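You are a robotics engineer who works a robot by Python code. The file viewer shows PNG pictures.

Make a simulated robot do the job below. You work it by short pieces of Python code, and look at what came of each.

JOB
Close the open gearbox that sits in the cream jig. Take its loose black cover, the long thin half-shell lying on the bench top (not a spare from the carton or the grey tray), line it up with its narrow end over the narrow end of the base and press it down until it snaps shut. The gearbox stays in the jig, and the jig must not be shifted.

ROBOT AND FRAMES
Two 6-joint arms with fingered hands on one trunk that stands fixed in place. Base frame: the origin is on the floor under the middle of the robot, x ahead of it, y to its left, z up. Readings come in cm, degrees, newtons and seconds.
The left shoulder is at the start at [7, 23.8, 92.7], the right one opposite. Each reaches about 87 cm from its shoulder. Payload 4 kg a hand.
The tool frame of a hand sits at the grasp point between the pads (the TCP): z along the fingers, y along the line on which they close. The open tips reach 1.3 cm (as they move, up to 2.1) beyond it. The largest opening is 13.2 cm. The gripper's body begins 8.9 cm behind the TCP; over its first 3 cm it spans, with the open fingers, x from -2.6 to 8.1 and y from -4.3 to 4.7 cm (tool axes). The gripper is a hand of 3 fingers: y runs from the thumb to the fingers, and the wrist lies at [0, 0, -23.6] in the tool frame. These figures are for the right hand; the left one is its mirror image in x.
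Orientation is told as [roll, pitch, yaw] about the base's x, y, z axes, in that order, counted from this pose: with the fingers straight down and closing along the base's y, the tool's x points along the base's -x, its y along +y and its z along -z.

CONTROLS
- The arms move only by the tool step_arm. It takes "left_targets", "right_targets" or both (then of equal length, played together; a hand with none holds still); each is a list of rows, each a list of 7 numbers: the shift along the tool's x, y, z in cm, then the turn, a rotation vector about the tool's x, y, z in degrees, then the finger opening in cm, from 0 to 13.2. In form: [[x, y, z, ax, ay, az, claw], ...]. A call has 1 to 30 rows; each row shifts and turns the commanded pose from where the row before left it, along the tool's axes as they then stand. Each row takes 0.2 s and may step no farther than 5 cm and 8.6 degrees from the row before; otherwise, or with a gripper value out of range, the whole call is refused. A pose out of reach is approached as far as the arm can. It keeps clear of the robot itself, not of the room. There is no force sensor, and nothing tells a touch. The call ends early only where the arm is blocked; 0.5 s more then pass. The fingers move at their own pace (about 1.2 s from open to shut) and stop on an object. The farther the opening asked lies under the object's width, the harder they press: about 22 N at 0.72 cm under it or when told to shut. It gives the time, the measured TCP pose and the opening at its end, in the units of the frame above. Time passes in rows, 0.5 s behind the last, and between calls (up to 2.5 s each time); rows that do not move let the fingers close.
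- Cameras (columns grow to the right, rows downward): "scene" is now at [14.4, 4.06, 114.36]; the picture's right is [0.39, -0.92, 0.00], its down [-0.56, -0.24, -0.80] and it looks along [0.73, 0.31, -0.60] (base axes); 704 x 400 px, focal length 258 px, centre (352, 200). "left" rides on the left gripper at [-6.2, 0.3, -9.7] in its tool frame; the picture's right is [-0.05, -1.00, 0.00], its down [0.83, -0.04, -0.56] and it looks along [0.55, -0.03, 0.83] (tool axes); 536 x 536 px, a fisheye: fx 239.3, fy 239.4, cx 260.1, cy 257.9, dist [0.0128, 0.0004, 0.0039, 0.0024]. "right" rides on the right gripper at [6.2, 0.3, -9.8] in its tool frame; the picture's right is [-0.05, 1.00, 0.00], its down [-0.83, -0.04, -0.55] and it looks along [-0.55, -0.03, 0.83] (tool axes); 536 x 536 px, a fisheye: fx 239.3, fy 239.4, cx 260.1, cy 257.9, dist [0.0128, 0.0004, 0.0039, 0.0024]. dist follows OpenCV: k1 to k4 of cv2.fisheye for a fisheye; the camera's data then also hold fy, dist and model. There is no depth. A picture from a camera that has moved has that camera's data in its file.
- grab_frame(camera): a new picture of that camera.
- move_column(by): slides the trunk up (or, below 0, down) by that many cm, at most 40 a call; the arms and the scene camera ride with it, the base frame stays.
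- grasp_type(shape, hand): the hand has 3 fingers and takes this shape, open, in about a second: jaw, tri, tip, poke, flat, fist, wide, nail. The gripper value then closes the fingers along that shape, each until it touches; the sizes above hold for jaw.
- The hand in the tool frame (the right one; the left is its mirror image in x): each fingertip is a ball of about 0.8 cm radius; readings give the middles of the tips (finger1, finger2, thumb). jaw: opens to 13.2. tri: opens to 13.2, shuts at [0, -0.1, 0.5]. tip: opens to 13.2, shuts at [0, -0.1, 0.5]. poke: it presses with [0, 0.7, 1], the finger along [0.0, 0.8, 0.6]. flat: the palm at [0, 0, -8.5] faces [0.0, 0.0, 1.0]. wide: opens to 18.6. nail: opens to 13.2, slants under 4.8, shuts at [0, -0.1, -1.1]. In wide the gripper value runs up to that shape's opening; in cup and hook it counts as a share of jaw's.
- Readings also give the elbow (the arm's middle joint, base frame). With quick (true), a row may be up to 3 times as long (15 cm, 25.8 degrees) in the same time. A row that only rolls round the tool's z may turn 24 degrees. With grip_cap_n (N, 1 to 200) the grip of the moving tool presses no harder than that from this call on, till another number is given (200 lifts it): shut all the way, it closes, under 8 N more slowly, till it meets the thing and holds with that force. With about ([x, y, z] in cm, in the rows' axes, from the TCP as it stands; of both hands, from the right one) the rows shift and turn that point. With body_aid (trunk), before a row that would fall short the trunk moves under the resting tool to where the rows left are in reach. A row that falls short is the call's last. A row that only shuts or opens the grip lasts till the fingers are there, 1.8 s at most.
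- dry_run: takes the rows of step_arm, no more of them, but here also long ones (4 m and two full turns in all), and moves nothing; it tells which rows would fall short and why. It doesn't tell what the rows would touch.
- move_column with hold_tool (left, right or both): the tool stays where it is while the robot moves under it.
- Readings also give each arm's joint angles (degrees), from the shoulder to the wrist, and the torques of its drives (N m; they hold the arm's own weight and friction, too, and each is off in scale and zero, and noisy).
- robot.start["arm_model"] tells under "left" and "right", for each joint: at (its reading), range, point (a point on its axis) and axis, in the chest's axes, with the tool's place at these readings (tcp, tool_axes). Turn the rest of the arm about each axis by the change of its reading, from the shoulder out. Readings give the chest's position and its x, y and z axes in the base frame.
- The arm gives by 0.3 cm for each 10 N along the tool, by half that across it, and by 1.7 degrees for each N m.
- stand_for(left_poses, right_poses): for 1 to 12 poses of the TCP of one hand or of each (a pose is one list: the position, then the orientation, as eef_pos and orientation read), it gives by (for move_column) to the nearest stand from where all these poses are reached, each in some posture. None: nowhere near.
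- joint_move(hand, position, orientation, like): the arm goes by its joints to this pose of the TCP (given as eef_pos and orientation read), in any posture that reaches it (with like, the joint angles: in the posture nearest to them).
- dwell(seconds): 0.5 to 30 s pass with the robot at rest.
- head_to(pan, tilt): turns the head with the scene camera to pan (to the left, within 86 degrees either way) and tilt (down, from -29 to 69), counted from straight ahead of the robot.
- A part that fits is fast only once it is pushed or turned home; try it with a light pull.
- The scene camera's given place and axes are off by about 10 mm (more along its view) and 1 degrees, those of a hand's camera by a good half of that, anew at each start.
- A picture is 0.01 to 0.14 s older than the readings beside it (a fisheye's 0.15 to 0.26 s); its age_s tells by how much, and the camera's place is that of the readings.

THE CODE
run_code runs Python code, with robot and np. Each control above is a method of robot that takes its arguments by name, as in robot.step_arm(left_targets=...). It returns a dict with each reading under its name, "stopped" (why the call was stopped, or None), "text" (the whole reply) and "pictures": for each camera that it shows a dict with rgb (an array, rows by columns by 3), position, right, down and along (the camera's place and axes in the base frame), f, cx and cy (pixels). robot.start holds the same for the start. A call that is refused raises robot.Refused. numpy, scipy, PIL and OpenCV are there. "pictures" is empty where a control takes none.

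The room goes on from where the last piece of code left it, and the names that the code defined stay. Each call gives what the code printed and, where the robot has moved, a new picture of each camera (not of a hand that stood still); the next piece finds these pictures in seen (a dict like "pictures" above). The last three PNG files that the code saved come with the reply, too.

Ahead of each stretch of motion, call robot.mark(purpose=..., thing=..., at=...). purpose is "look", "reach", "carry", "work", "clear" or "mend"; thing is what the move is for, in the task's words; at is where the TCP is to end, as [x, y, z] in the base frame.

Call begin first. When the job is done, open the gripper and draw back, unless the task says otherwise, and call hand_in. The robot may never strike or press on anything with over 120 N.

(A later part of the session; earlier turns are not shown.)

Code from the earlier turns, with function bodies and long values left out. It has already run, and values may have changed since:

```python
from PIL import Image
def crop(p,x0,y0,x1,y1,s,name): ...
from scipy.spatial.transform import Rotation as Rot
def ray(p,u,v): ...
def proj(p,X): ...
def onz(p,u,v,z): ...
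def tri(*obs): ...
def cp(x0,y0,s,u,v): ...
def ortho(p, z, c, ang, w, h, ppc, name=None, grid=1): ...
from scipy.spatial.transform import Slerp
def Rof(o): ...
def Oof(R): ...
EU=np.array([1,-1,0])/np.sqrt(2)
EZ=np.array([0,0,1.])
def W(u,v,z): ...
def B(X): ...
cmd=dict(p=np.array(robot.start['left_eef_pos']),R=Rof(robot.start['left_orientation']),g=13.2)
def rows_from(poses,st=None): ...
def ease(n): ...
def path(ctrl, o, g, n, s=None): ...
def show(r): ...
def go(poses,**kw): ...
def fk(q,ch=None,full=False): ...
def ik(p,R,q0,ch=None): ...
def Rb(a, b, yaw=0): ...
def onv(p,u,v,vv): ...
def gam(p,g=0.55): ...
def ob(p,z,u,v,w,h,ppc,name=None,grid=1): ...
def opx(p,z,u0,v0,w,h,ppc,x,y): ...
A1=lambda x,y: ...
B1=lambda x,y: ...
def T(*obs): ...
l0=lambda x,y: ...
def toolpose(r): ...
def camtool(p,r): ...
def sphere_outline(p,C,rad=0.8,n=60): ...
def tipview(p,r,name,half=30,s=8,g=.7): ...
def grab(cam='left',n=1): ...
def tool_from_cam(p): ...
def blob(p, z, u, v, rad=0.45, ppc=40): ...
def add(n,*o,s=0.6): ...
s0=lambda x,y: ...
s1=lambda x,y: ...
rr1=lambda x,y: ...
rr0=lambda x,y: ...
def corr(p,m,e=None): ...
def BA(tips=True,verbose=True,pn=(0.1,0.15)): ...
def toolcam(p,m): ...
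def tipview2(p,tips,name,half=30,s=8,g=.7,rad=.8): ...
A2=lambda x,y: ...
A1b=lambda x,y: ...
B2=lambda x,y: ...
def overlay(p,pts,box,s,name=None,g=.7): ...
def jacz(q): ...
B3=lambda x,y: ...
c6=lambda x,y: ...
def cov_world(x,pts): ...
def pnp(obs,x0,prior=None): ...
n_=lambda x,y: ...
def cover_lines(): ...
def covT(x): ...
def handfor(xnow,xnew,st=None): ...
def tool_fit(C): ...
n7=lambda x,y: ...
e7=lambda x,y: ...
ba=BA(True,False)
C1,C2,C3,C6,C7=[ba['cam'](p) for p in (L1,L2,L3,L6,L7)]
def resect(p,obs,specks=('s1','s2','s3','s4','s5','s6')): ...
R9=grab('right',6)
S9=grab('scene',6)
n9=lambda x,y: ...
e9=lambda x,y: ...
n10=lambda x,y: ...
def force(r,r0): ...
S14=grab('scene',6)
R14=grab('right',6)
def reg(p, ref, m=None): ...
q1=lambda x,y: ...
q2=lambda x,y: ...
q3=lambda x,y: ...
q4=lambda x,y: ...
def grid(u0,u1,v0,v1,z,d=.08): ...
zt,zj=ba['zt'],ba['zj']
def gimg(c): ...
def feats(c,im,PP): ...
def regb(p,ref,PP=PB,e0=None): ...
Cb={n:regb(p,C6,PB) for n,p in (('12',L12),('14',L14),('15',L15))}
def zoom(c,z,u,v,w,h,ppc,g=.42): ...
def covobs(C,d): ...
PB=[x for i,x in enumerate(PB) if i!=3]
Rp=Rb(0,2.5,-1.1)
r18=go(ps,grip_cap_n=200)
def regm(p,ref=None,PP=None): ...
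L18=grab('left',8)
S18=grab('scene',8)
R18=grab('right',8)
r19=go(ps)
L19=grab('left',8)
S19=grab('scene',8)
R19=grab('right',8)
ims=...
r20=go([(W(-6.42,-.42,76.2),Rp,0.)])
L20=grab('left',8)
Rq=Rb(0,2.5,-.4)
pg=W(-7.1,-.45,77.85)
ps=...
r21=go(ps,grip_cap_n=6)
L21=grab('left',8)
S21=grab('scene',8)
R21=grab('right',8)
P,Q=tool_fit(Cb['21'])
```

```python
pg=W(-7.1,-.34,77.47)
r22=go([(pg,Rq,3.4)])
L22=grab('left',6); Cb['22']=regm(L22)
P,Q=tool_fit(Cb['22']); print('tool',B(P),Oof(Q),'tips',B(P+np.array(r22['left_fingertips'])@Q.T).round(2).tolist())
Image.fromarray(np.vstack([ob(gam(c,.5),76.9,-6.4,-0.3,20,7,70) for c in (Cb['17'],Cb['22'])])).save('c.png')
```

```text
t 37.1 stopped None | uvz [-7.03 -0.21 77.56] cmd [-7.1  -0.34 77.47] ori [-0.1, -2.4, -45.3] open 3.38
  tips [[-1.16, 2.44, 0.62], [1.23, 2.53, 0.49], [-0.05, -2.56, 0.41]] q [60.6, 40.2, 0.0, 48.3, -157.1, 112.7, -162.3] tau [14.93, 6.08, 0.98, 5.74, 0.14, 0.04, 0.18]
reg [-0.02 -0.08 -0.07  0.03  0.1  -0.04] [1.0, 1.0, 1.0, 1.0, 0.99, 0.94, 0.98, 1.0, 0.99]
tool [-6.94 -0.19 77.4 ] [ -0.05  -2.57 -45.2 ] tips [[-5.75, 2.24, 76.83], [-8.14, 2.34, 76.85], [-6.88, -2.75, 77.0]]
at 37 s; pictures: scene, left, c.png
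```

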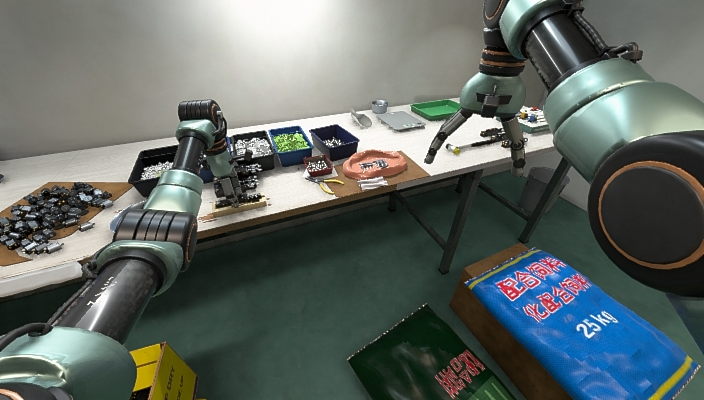

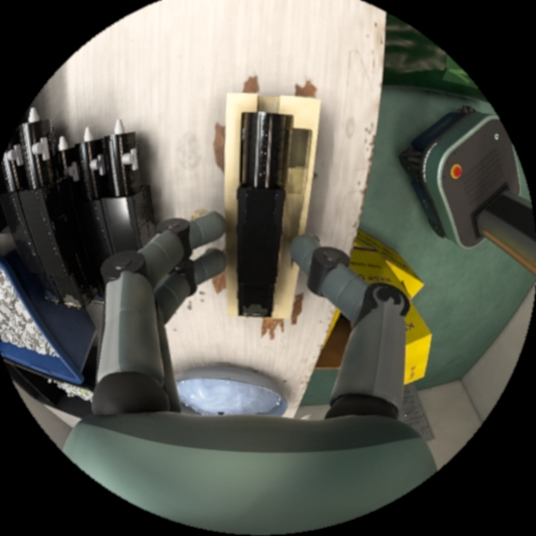

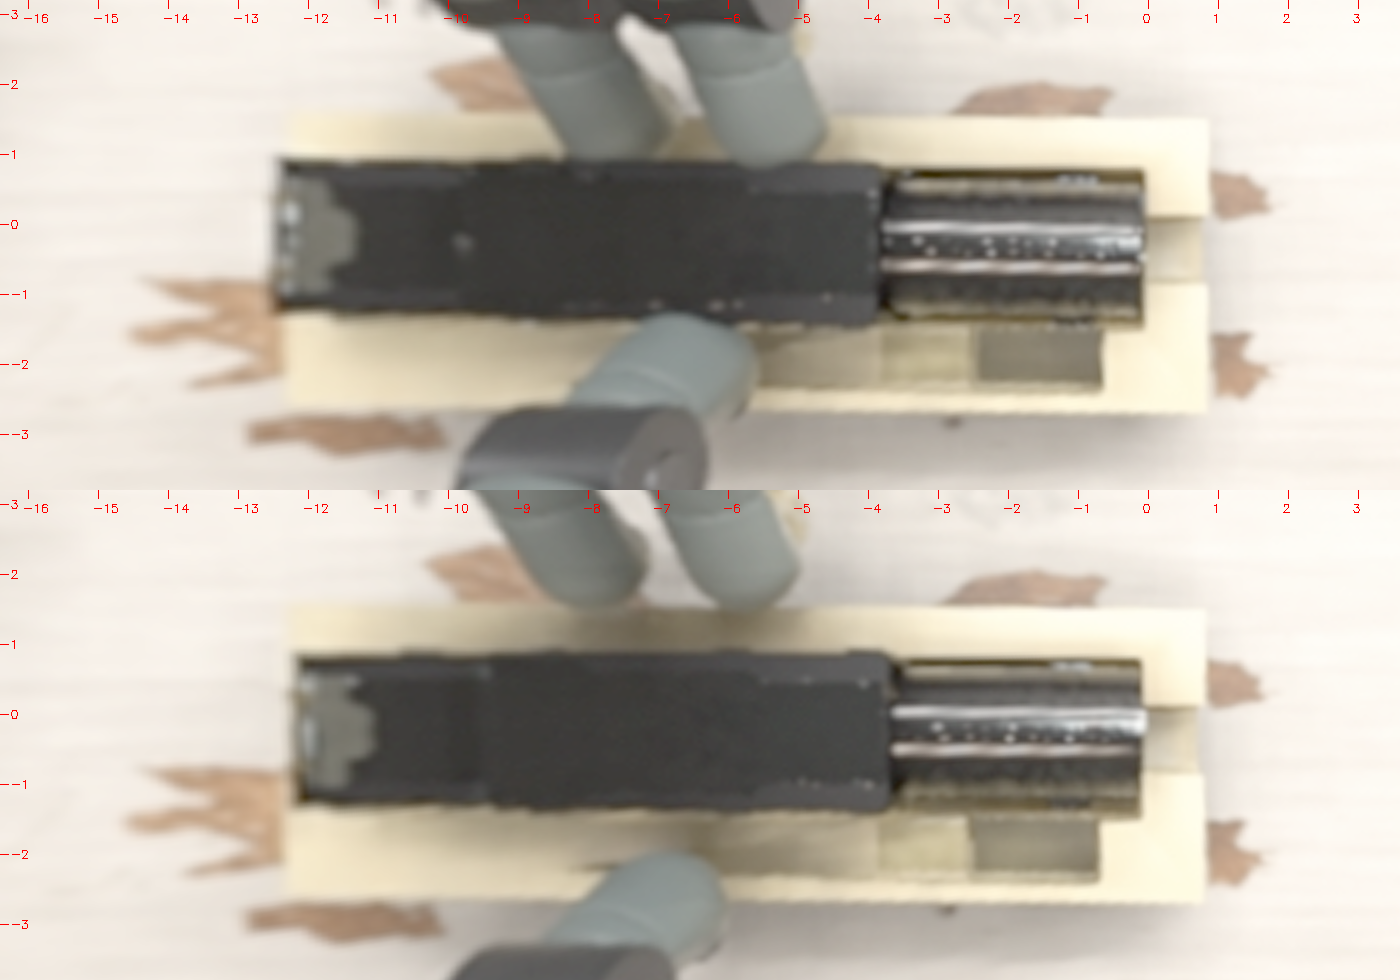

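```python
pg=W(-7.1,-.42,77.76)
r23=go([(pg,Rq,3.3)])
L23=grab('left',6); Cb['23']=regm(L23)
P,Q=tool_fit(Cb['23']); tz=B(P+np.array(r23['left_fingertips'])@Q.T); print('tool',B(P),'tips',tz.round(2).tolist())
if 76.97<tz[:,2].min()<77.25:
    r24=go([(pg,Rq,0.),(pg,Rq,0.)],grip_cap_n=6)
    L24=grab('left',8); Cb['24']=regm(L24)
    r25=go([(pg+EZ*.25-EU*.05,Rq,0.),(pg+EZ*.55-EU*.2,Rq,0.)])
    L25=grab('left',8); S25=grab('scene',8); R25=grab('right',8); Cb['25']=regm(L25)
    for n in ('24','25'): print(n,B(tool_fit(Cb[n])[0]))
    ims=[overlay(p,[],(228,100,308,200),9,g=.42) for p in (L24,L25)]; Image.fromarray(np.hstack(ims)).save('a.png')
    Image.fromarray(np.vstack([ob(gam(Cb[n],.5),zj,-6.4,-0.5,20,6,70) for n in ('23','24','25')])).save('b.png')
    ims=[np.vstack([overlay(p,[],(205,186,272,214),11,g=.5) for p in (S21,S25,S14)]), np.vstack([overlay(p,[],(508,174,532,196),14,g=.5) for p in (R21,R25,R14)])]
    Image.fromarray(np.hstack(ims)).save('c.png')
```

```text
t 37.7 stopped None | uvz [-7.1  -0.27 77.68] cmd [-7.1  -0.42 77.76] ori [-0.1, -2.4, -45.3] open 3.24
  tips [[-1.15, 2.39, 0.49], [1.19, 2.45, 0.55], [-0.05, -2.48, 0.35]] q [60.5, 40.3, 0.0, 48.6, -157.0, 113.0, -162.2] tau [15.94, 6.5, 0.9, 5.35, -0.02, 0.02, 0.11]
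reg [ 0.01 -0.2   0.27  0.    0.07  0.03] [1.0, 1.0, 1.0, 1.0, 0.99, 0.94, 0.98, 1.0, 0.99]
tool [-6.94 -0.25 77.43] tips [[-5.76, 2.14, 76.99], [-8.1, 2.21, 76.82], [-6.89, -2.73, 77.08]]
at 38 s; pictures: scene
```

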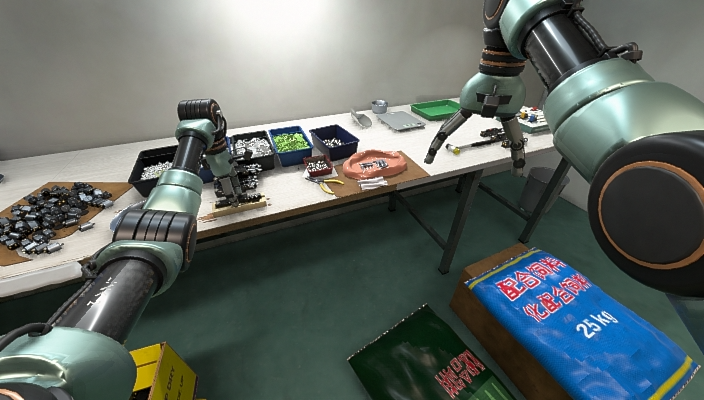

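```python
L23=grab('left',6); Cb['23']=regm(L23)
P,Q=tool_fit(Cb['23']); tz=B(P+np.array(r23['left_fingertips'])@Q.T); print('tool',B(P),'tips',tz.round(2).tolist())
```

```text
reg [ 0.   -0.21  0.27 -0.01  0.09  0.04] [1.0, 1.0, 1.0, 1.0, 0.99, 0.94, 0.98, 1.0, 0.99]
tool [-6.94 -0.25 77.43] tips [[-5.76, 2.14, 76.98], [-8.1, 2.21, 76.82], [-6.88, -2.73, 77.08]]
at 38 s; pictures: none, as the robot has not moved
```

```python
pg=W(-7.1,-.43,78.0)
r24=go([(pg,Rq,3.3),(pg,Rq,3.3),(pg,Rq,0.),(pg,Rq,0.)],grip_cap_n=6)
L24=grab('left',8); Cb['24']=regm(L24)
P,Q=tool_fit(Cb['24']); tz=B(P+np.array(r24['left_fingertips'])@Q.T); print('tool',B(P),'tips',tz.round(2).tolist())
if tz[:,2].max()<77.5:
    r25=go([(pg+EZ*.25-EU*.05,Rq,0.),(pg+EZ*.55-EU*.2,Rq,0.)])
    L25=grab('left',8); S25=grab('scene',8); R25=grab('right',8); Cb['25']=regm(L25)
    print(B(tool_fit(Cb['25'])[0]))
    ims=[overlay(p,[],(228,100,308,200),9,g=.42) for p in (L24,L25)]; Image.fromarray(np.hstack(ims)).save('a.png')
    Image.fromarray(np.vstack([ob(gam(Cb[n],.5),zj,-6.4,-0.5,20,6,70) for n in ('23','24','25')])).save('b.png')
    ims=[np.vstack([overlay(p,[],(205,186,272,214),11,g=.5) for p in (S21,S25,S14)]), np.vstack([overlay(p,[],(508,174,532,196),14,g=.5) for p in (R21,R25,R14)])]
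    Image.fromarray(np.hstack(ims)).save('c.png')
```

```text
t 39.3 stopped None | uvz [-7.25 -0.29 78.  ] cmd [-7.1  -0.43 78.  ] ori [-0.1, -2.4, -45.3] open 2.06
  tips [[-1.2, 1.83, 0.53], [1.21, 1.86, 0.53], [-0.01, -1.8, 0.39]] q [60.6, 40.4, 0.0, 48.9, -157.0, 113.4, -162.1] tau [15.32, 6.2, 0.87, 5.51, 0.01, -0.05, 0.15]
reg [-0.   -0.12  0.02  0.1   0.04  0.08] [1.0, 1.0, 1.0, 1.0, 1.0, 0.94, 0.98, 1.0, 1.0]
tool [-6.98 -0.3  77.85] tips [[-5.75, 1.53, 77.37], [-8.16, 1.56, 77.26], [-6.96, -2.1, 77.47]]
t 40.2 stopped None | uvz [-7.34 -0.38 78.55] cmd [-7.3  -0.43 78.55] ori [-0.1, -2.4, -45.3] open 1.66
  tips [[-1.18, 1.48, 0.36], [1.25, 1.44, 0.4], [0.0, -1.27, 0.28]] q [60.9, 40.6, 0.0, 49.4, -156.9, 114.1, -162.1] tau [15.37, 6.56, 0.87, 5.51, -0.05, 0.05, 0.15]
reg [ 0.01 -0.11  0.2   0.16 -0.22 -0.25] [1.0, 1.0, 1.0, 0.99, 0.99, 0.94, 0.46, 1.0, 0.99]
[-7.09 -0.42 78.35]
at 40 s; pictures: scene, left, a.png, b.png, c.png
```

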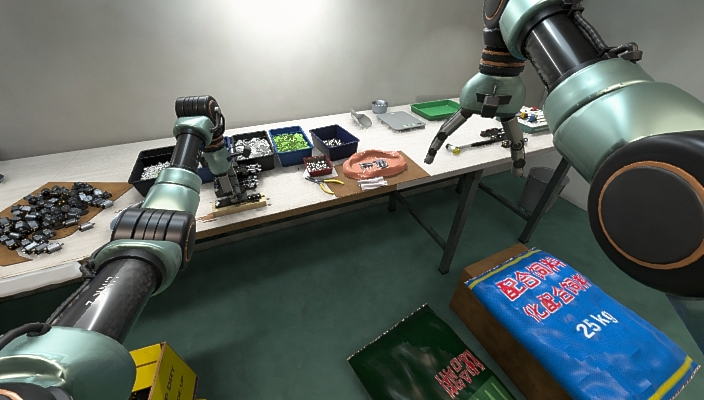

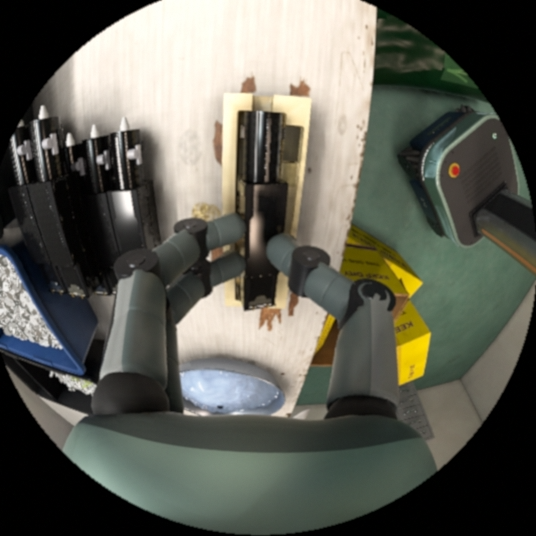

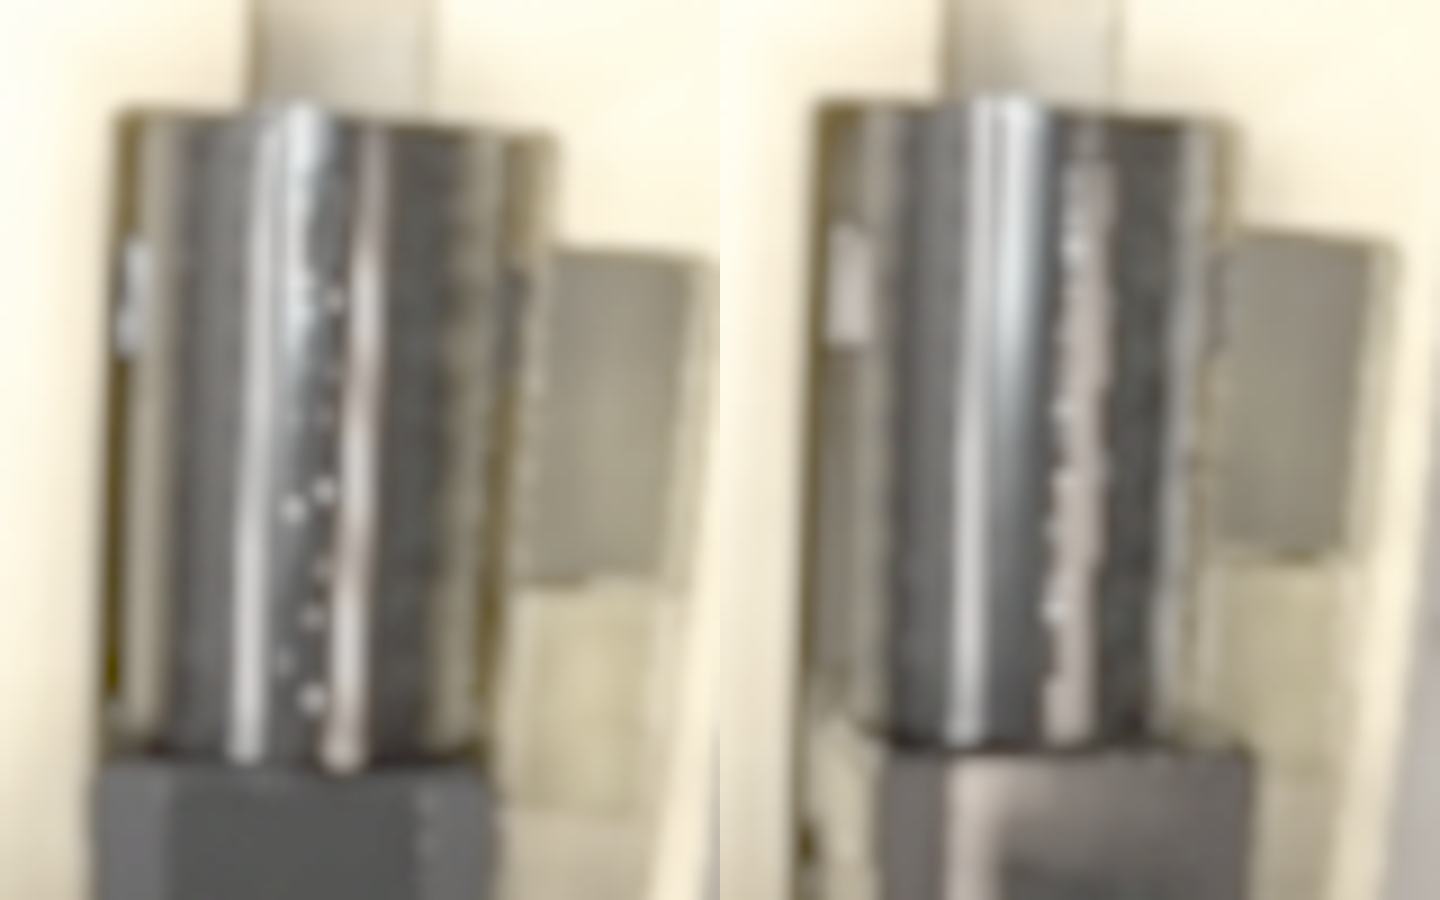

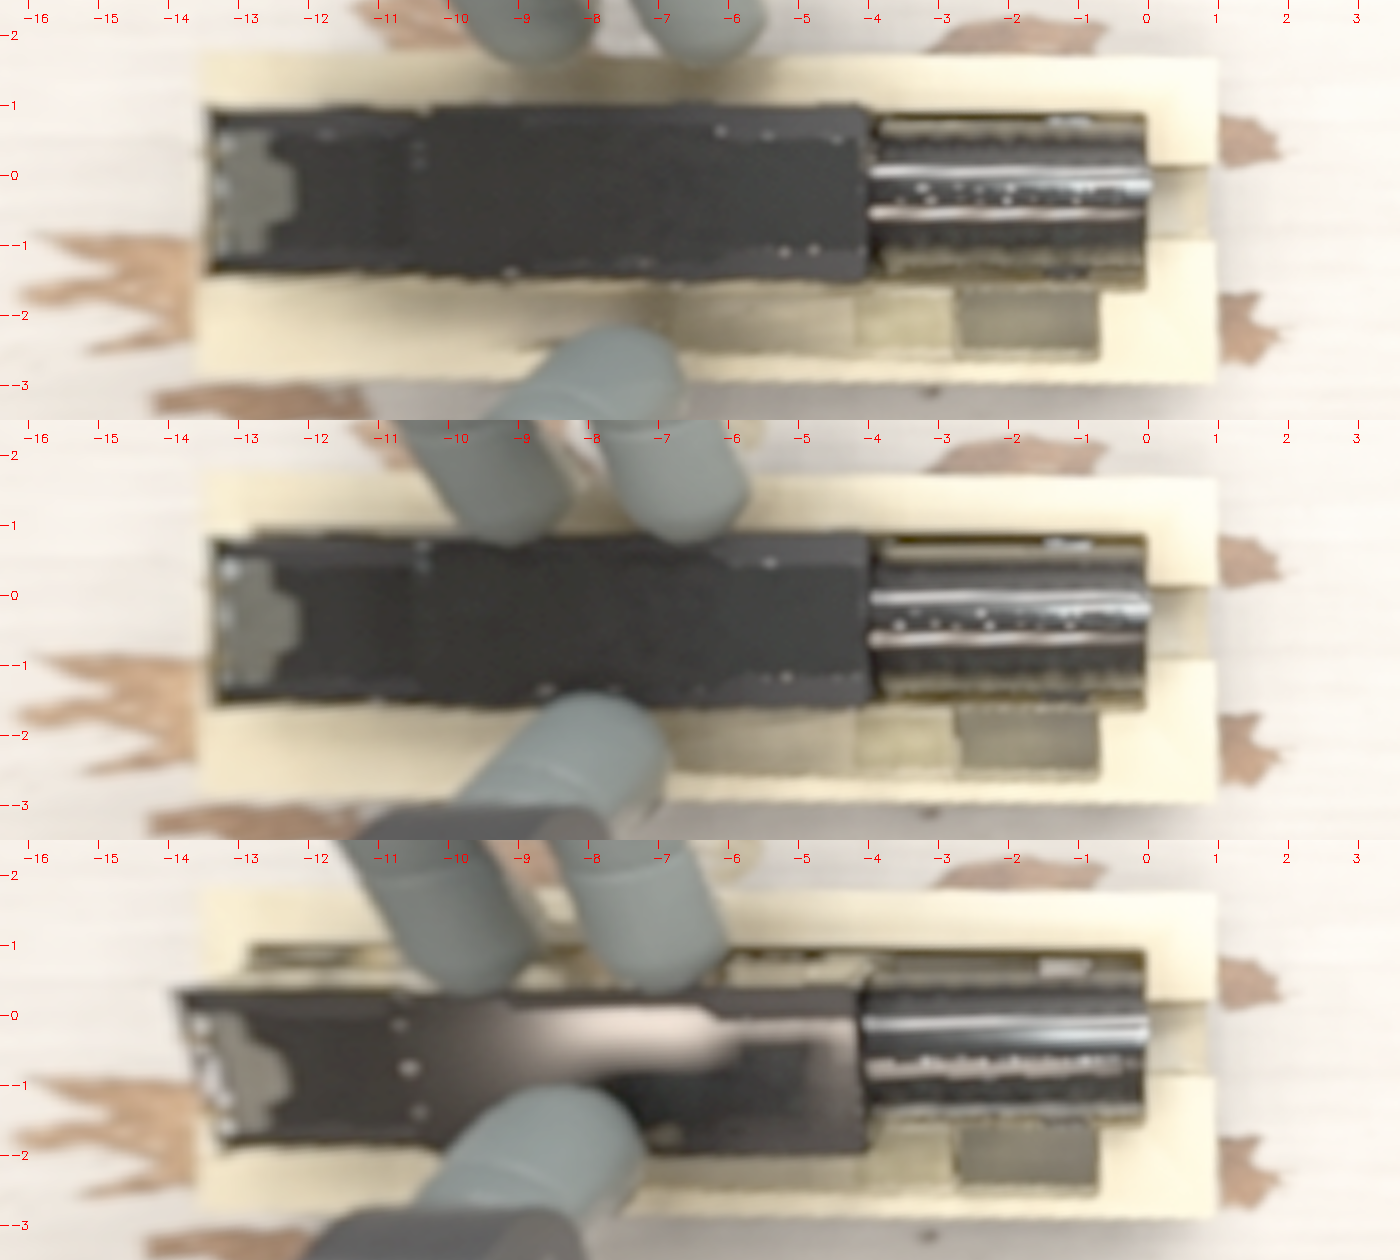

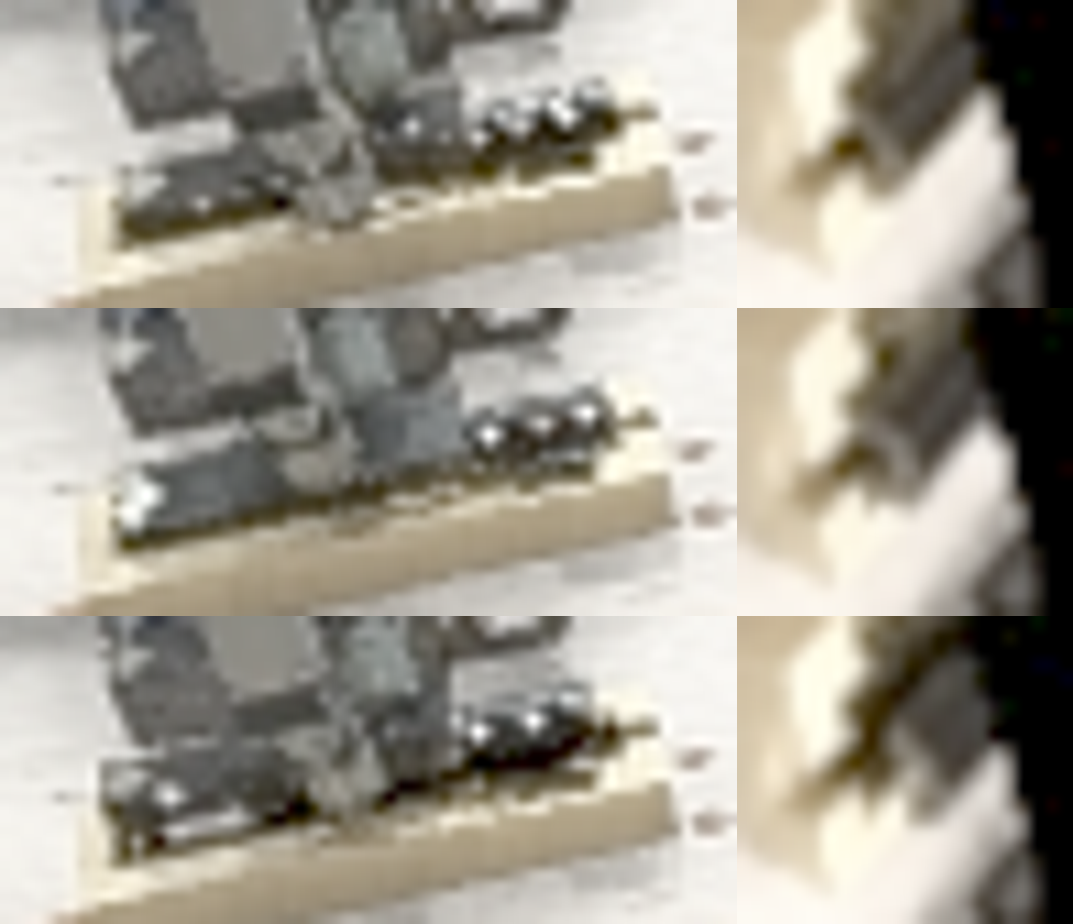

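```python
L25b=grab('left',10); Cb['25']=regm(L25b); C=Cb['25']
overlay(L25b,[],(222,100,312,220),10,'a.png',g=.45)
overlay(L25b,[],(222,255,312,325),12,'b.png',g=.45)
Image.fromarray(np.hstack([zoom(c,75.83,-2.2,-.3,5,3.8,150) for c in (Cb['24'],C)])).save('c.png')
print(B(C['position']),B(Cb['24']['position']))
```

```text
reg [ 0.01 -0.11  0.2   0.17 -0.22 -0.26] [1.0, 1.0, 1.0, 0.99, 0.99, 0.93, 0.47, 1.0, 0.99]
[-0.87 -0.39 89.19] [-0.74 -0.19 88.68]
at 40 s; pictures: a.png, b.png, c.png
```

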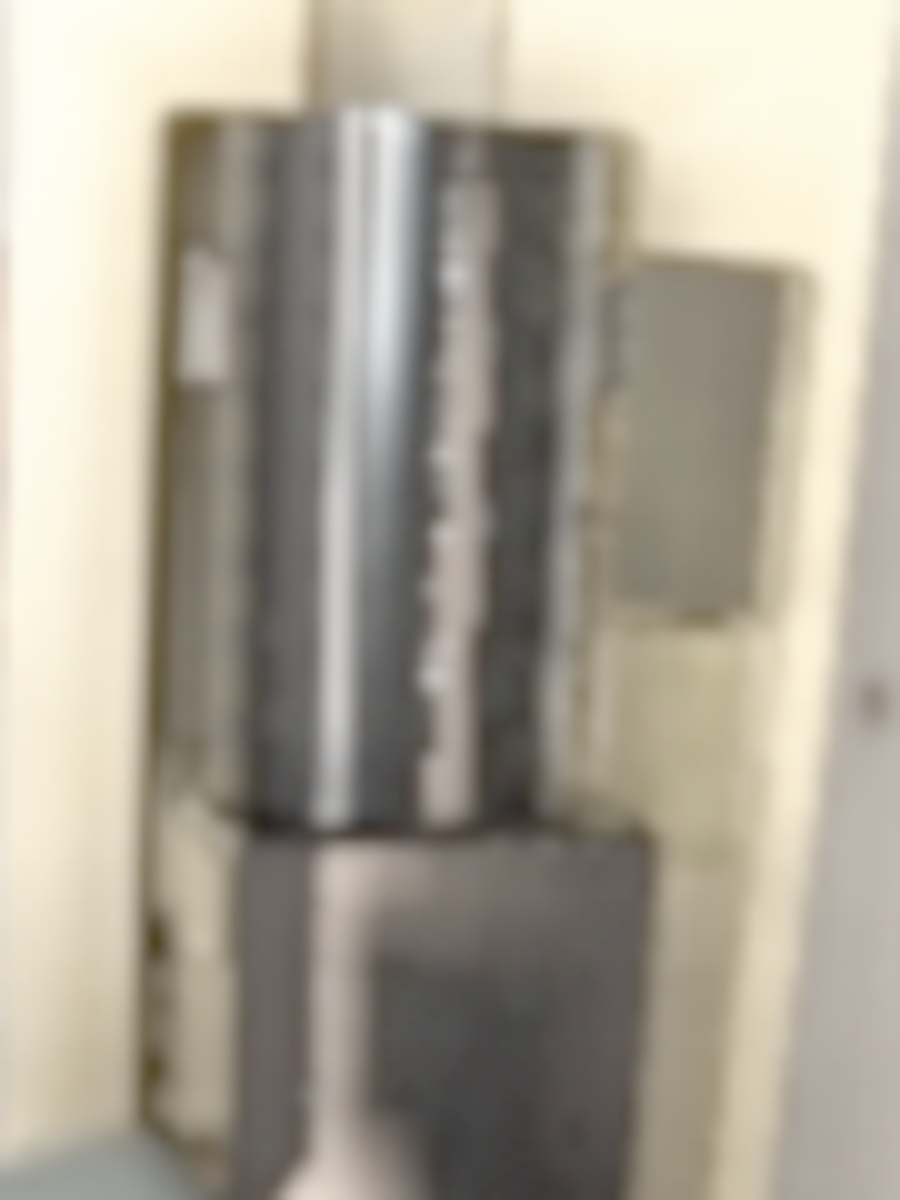

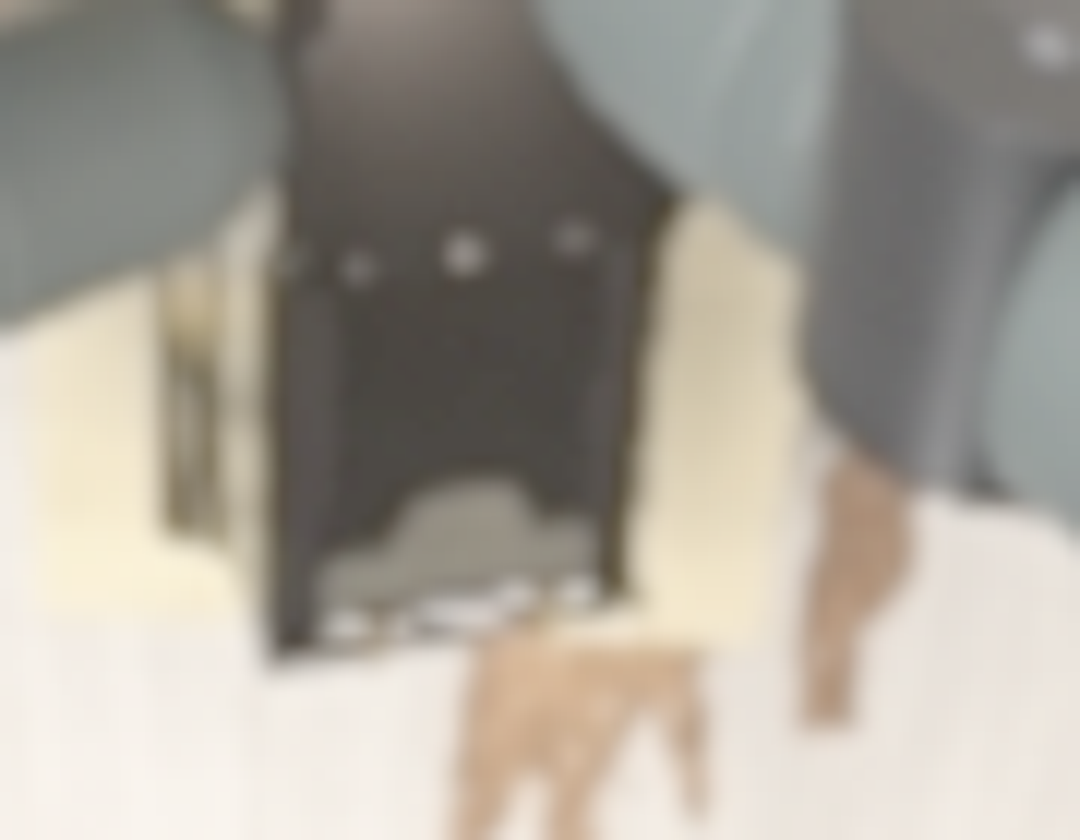

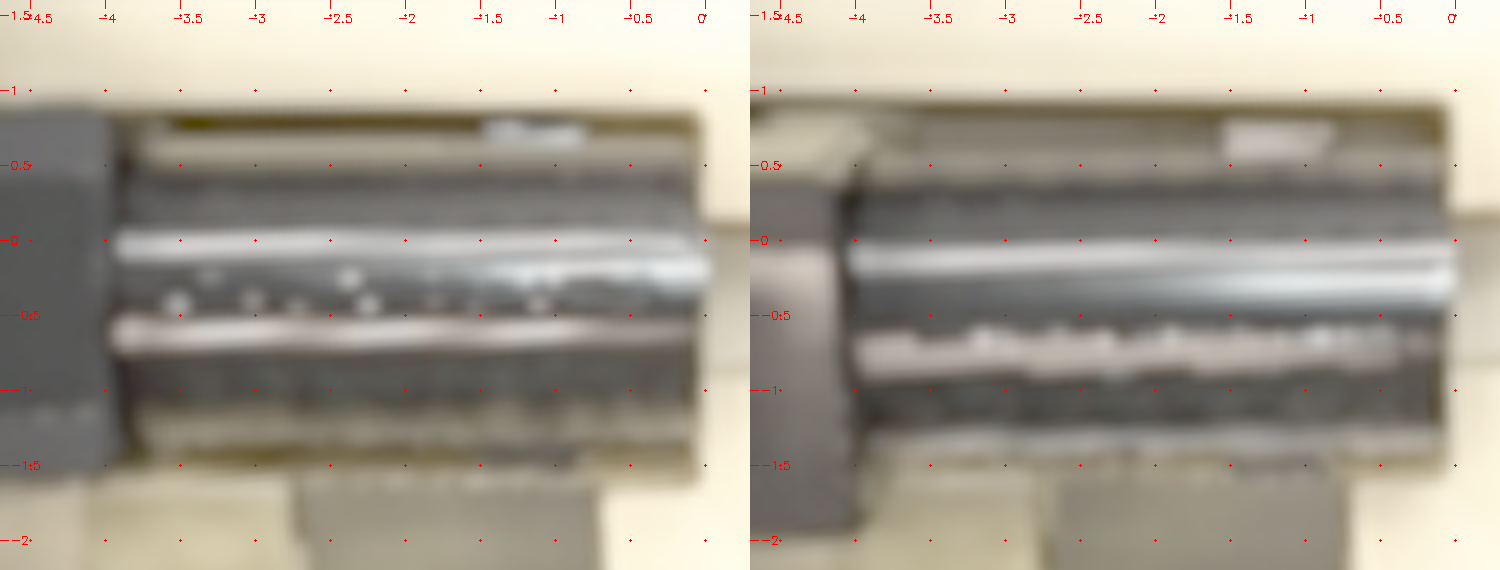

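```python
p0=cmd['p'].copy(); tgt=W(-6.7,-.43,80.0)
robot.mark(purpose='clear',thing='closed gearbox',at=[float(v) for v in tgt])
ps=[(p0-EZ*.1,Rq,2.0),(p0-EZ*.2,Rq,2.5),(p0-EZ*.2,Rq,3.0),(p0-EZ*.1,Rq,3.5),(p0+EZ*.4+EU*.1,Rq,3.9),(W(-6.85,-.43,79.6),Rq,4.2),(tgt,Rq,4.2)]
r26=go(ps)
```

```text
t 43.0 stopped None | uvz [-6.69 -0.42 80.03] cmd [-6.7  -0.43 80.  ] ori [0.0, -2.4, -45.3] open 4.08
  tips [[-1.18, 2.83, 0.46], [1.17, 2.84, 0.52], [-0.05, -3.0, 0.4]] q [63.4, 39.8, 0.0, 48.7, -158.7, 115.5, -162.2] tau [15.93, 5.29, 0.91, 5.32, -0.03, 0.04, 0.12]
at 43 s; pictures: scene, left
```

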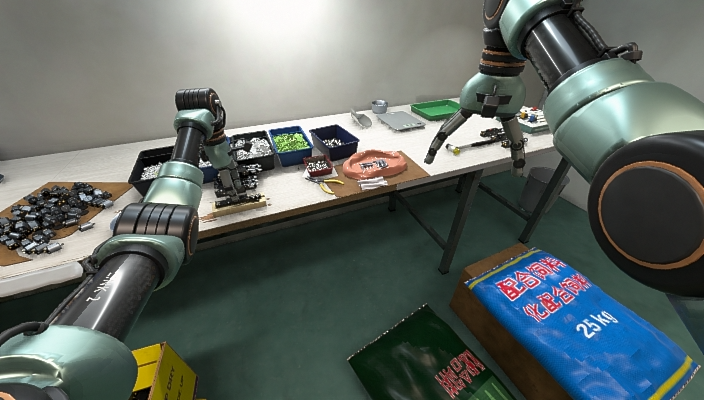

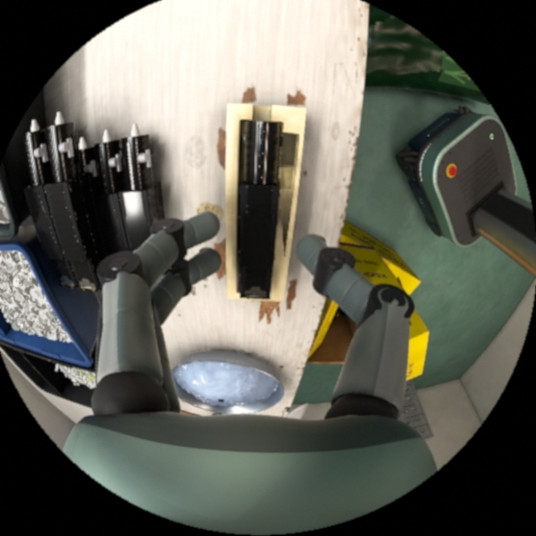

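```python
L26=grab('left',8); S26=grab('scene',8); R26=grab('right',8); Cb['26']=regm(L26,Cb['21'])
Image.fromarray(np.vstack([ob(gam(c,.5),zj,-6.4,-0.5,20,6.4,70) for c in (C2,Cb['21'],Cb['26'])])).save('a.png')
Image.fromarray(np.vstack([np.hstack([zoom(c,75.83,-2.2,-.3,5,3.4,150) for c in (Cb['21'],Cb['26'])]),np.hstack([zoom(c,76.7,-11.5,-.3,5,3.4,150) for c in (Cb['21'],Cb['26'])])])).save('b.png')
ims=[np.vstack([overlay(p,[],(205,186,272,214),11,g=.5) for p in (S18,S26)]), np.vstack([overlay(p,[],(508,174,532,196),14,g=.5) for p in (R18,R26)])]
Image.fromarray(np.hstack(ims)).save('c.png')
```

```text
reg [-0.05 -0.09  0.31  0.01 -0.   -0.15] [1.0, 1.0, 1.0, 1.0, 0.99, 0.95, 0.99, 1.0, 0.99]
at 43 s; pictures: a.png, b.png, c.png
```

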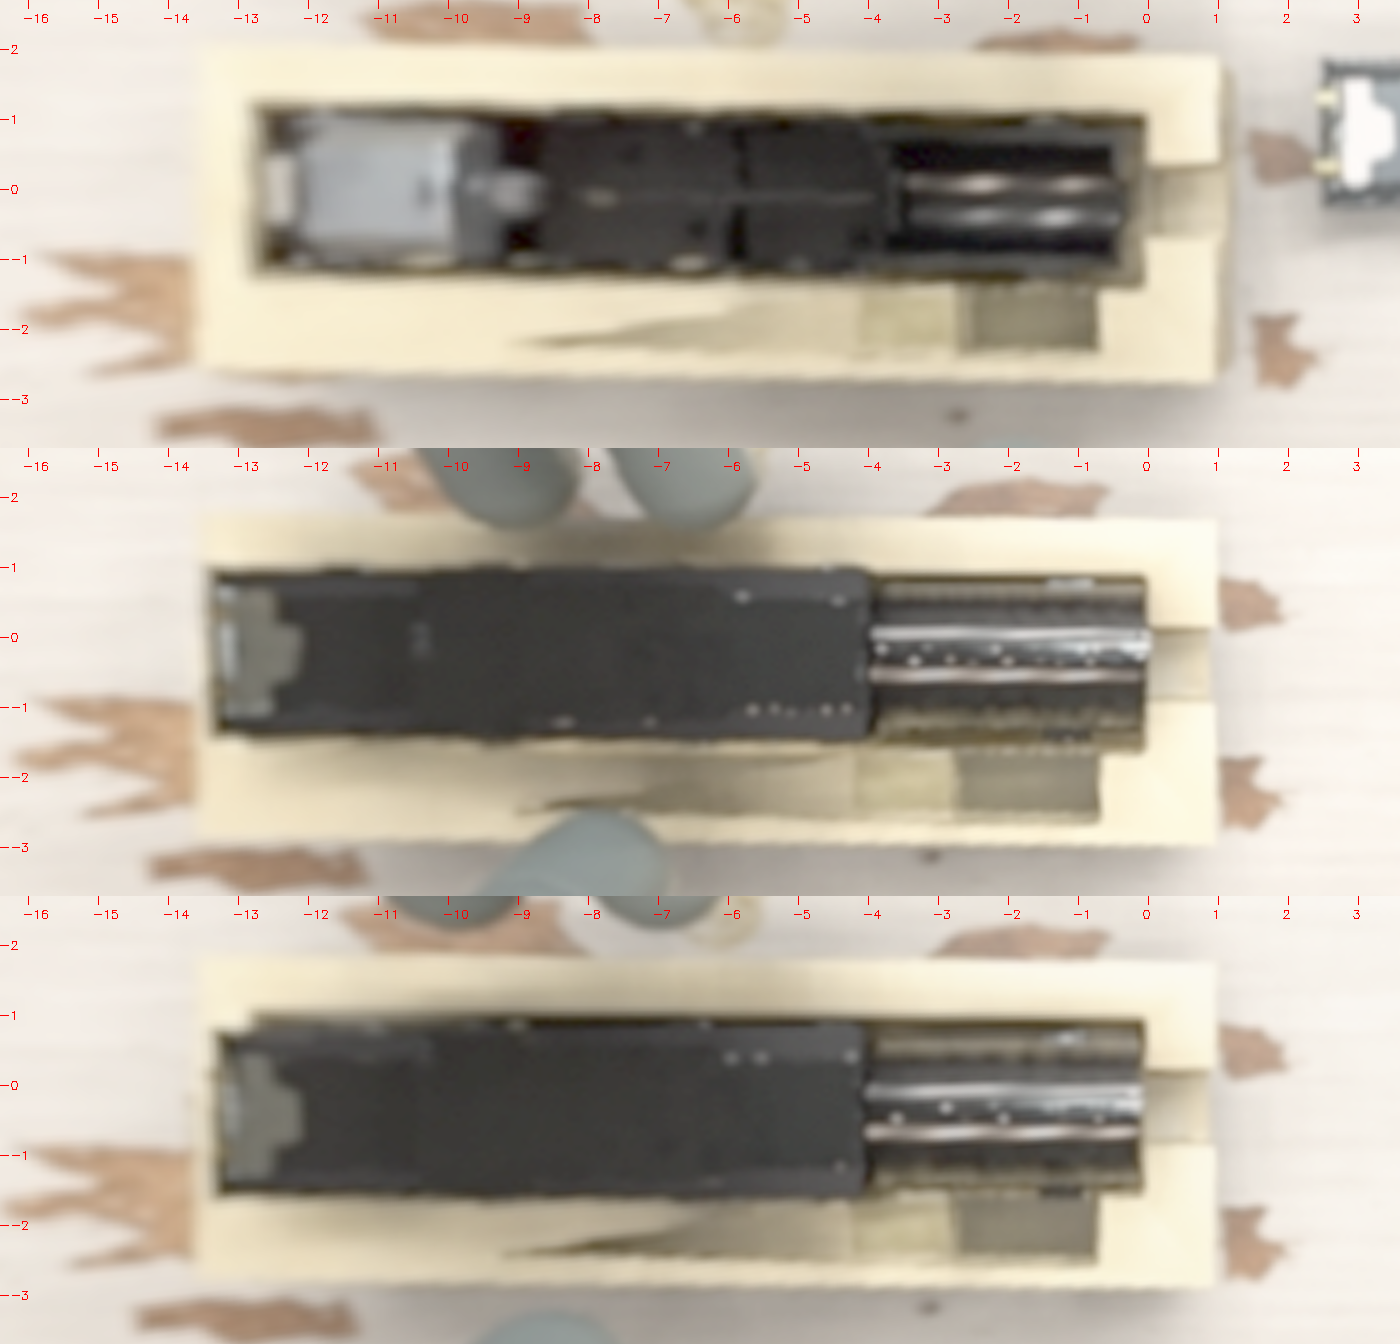

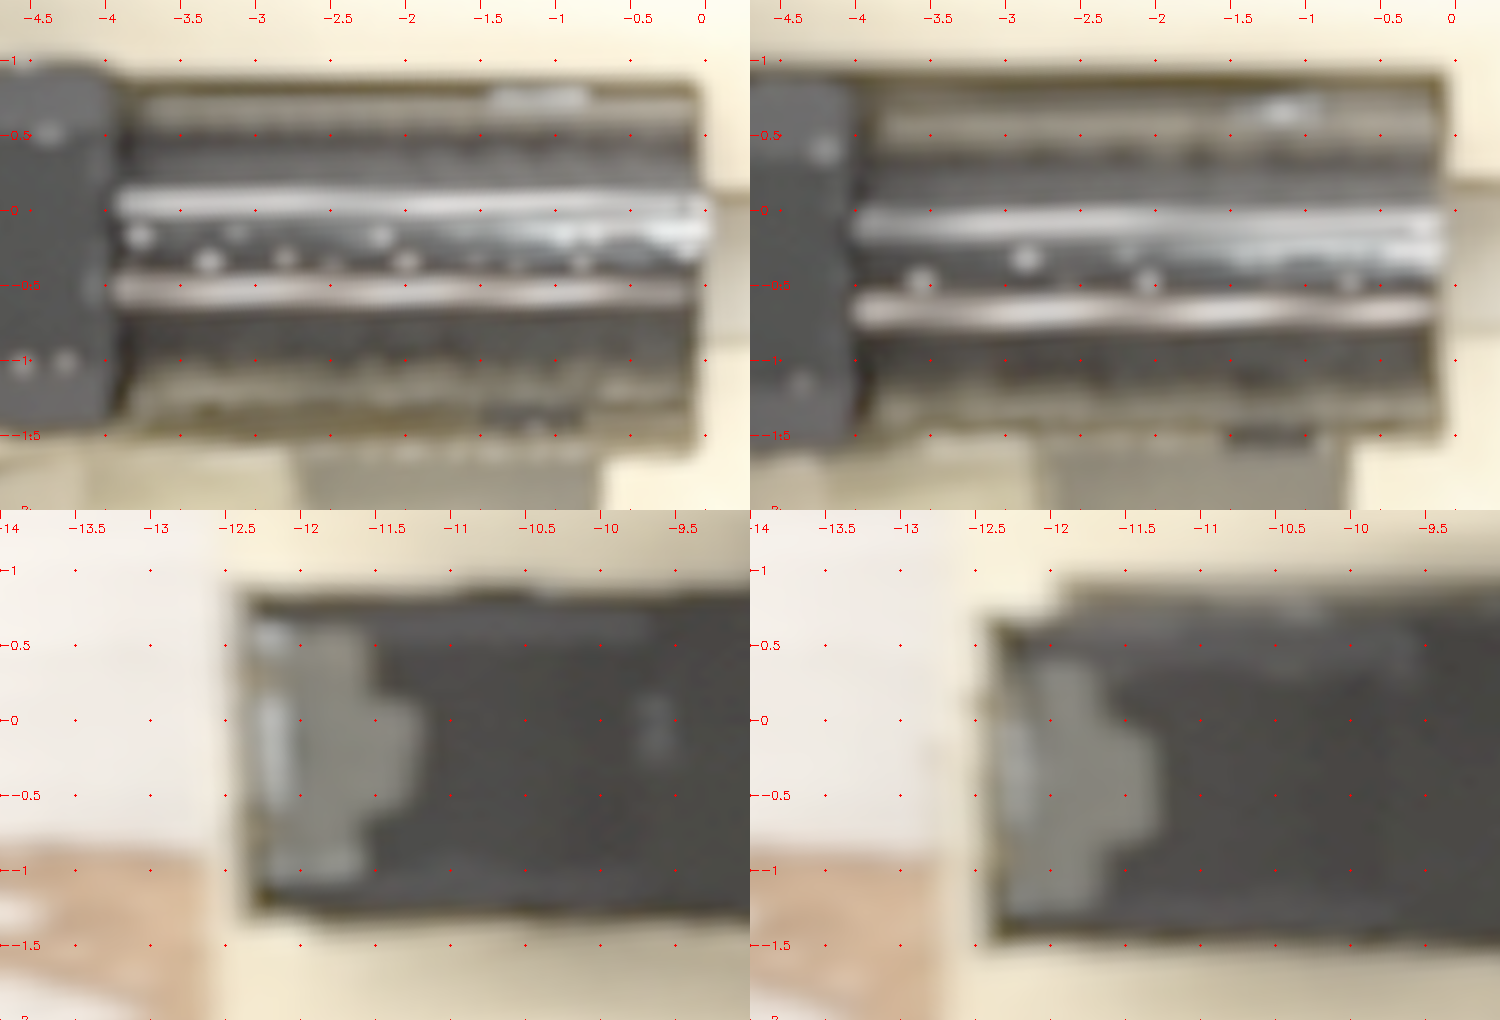

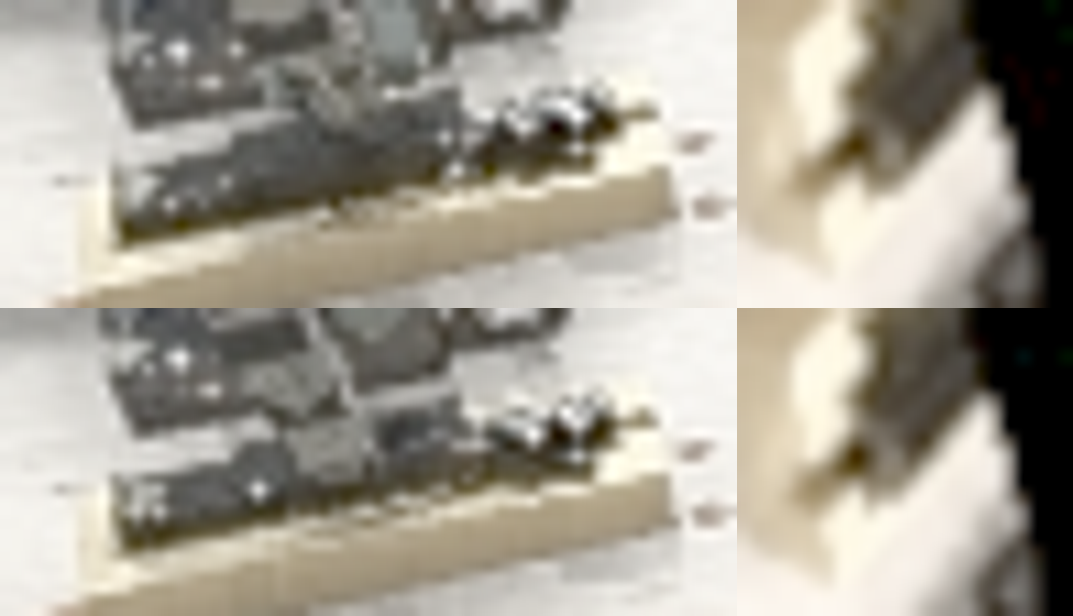

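```python
best=None
for a,b in [(8,18),(10,24),(14,28)]:
    tgt=W(-7,-7,88.5); ps=path([W(-6.7,-1.2,85),tgt],Rb(a,b),13.2,8)
    t=robot.dry_run(left_targets=rows_from(ps))['text']; print(a,b,t)
    if t.startswith('every row'): best=ps; break
if best:
    robot.mark(purpose='clear',thing='closed gearbox',at=[float(v) for v in tgt])
    r27=go(best)
```

```text
8 18 left hand would fall short: row 1, 2, 3, 4, 5, 6, 7, 8 (row 1: joint 5 at its end (1 is at the shoulder); short by 0.5 cm and 1.0 degrees; another posture of the arm reaches the last pose; with body_aid the robot looks for a place from which the rows are in reach)
left fingertips at the last pose, as now bent (base frame): [[55.1, 55.2, 88.7], [53.5, 56.9, 88.0], [50.2, 51.9, 87.6]]
10 24 left hand would fall short: row 1, 2, 3, 4, 5, 6, 7, 8 (row 1: joint 5 at its end (1 is at the shoulder); short by 0.5 cm and 1.0 degrees; another posture of the arm reaches the last pose; with body_aid the robot looks for a place from which the rows are in reach)
left fingertips at the last pose, as now bent (base frame): [[55.1, 55.1, 89.0], [53.6, 56.8, 88.0], [50.2, 51.9, 87.6]]
14 28 left hand would fall short: row 2, 3, 4 (row 2: joint 5 at its end (1 is at the shoulder); short by 1.4 cm and 3.0 degrees; another posture of the arm reaches the last pose; with body_aid the robot looks for a place from which the rows are in reach)
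left fingertips at the last pose, as now bent (base frame): [[55.0, 55.1, 89.3], [53.7, 56.8, 88.2], [50.3, 51.9, 87.4]]
at 43 s; pictures: scene
```

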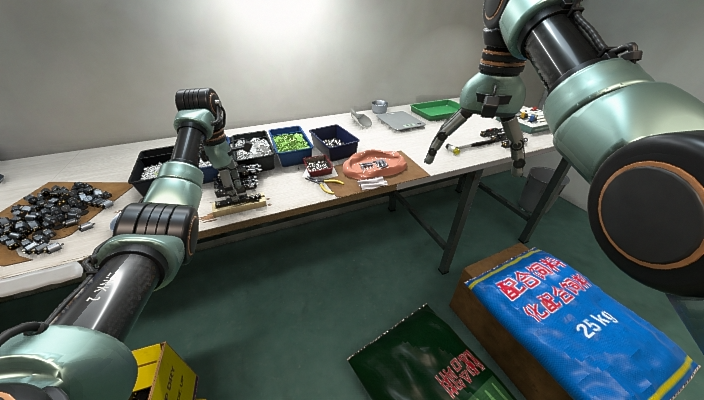

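```python
tgt=W(-7,-6,88.5); Rf=Rb(14,30)
base=path([W(-6.7,-1.0,85),tgt],Rf,13.2,9); sl=Slerp([0,1],Rot.from_matrix([cmd['R'],Rf]))
ps=[(p,sl(e).as_matrix(),g) for (p,_,g),e in zip(base,[.16,.37,.56,.71,.83,.91,.96,.99,1])]
t=robot.dry_run(left_targets=rows_from(ps))['text']; print(t)
for p,Q,g in ps: print(B(p), 'lowest tip z',min((p+Q@np.array(k))[2] for k in ([1.2,g/2+.8,.5],[0,-g/2-.9,.4]))-1.1)
if t.startswith('every row'):
    robot.mark(purpose='clear',thing='closed gearbox',at=[float(v) for v in tgt])
    r27=go(ps)
```

```text
every row is in reach
left fingertips at the last pose, as now bent (base frame): [[55.7, 55.8, 89.3], [54.5, 57.5, 88.2], [51.0, 52.6, 87.4]]
[-6.7  -0.52 80.61] lowest tip z 78.98404420568555
[-6.71 -0.73 81.58] lowest tip z 79.76200039476214
[-6.73 -1.16 82.83] lowest tip z 80.76893921921301
[-6.76 -1.84 84.19] lowest tip z 81.87213027024339
[-6.81 -2.74 85.5 ] lowest tip z 82.91385555921342
[-6.87 -3.75 86.63] lowest tip z 83.80529813081168
[-6.92 -4.72 87.52] lowest tip z 84.49454507581724
[-6.97 -5.5  88.14] lowest tip z 84.96913012597246
[-7.  -6.  88.5] lowest tip z 85.2494654837471
t 45.4 stopped None | uvz [-7.05 -5.89 88.51] cmd [-7.  -6.  88.5] ori [15.9, -28.9, -52.5] open 12.99
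  tips [[-1.24, 7.26, 0.48], [1.3, 7.37, 0.59], [-0.01, -7.35, 0.42]] q [19.9, 83.7, 0.0, 88.6, -84.3, 79.4, -138.9] tau [8.84, 13.64, 0.85, 1.03, 0.16, -0.4, 0.09]
at 45 s; pictures: scene, left
```

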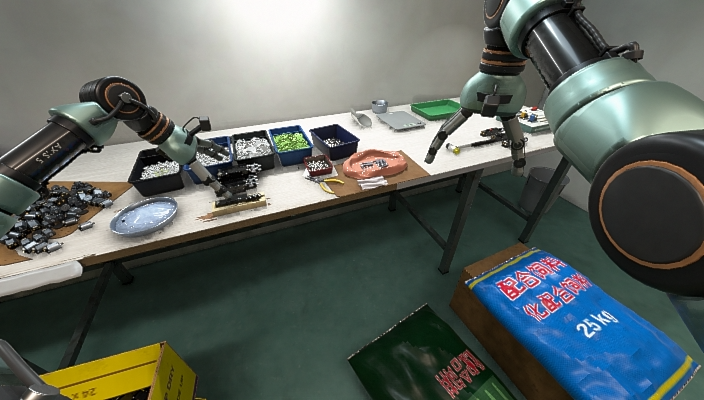

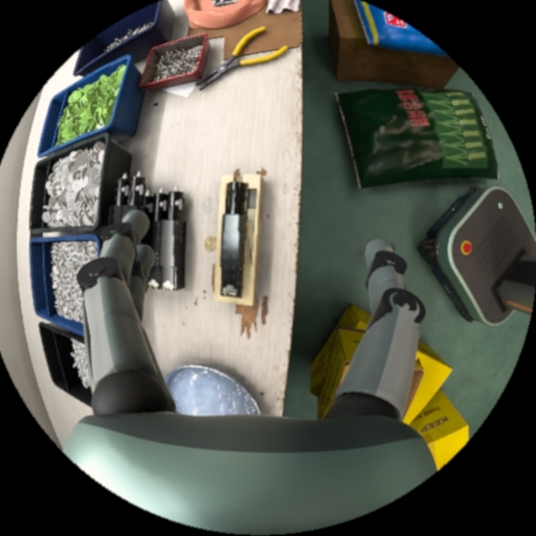

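```python
L27=grab('left',8); C27=ba['cam'](L27)
Image.fromarray(np.vstack([ob(gam(c,.55),zt,-3,3,40,20,32) for c in (C1,C27)])).save('a.png')
overlay(L27,[],(195,160,285,320),7,'b.png',g=.5)
```

```text
at 45 s; pictures: a.png, b.png
```

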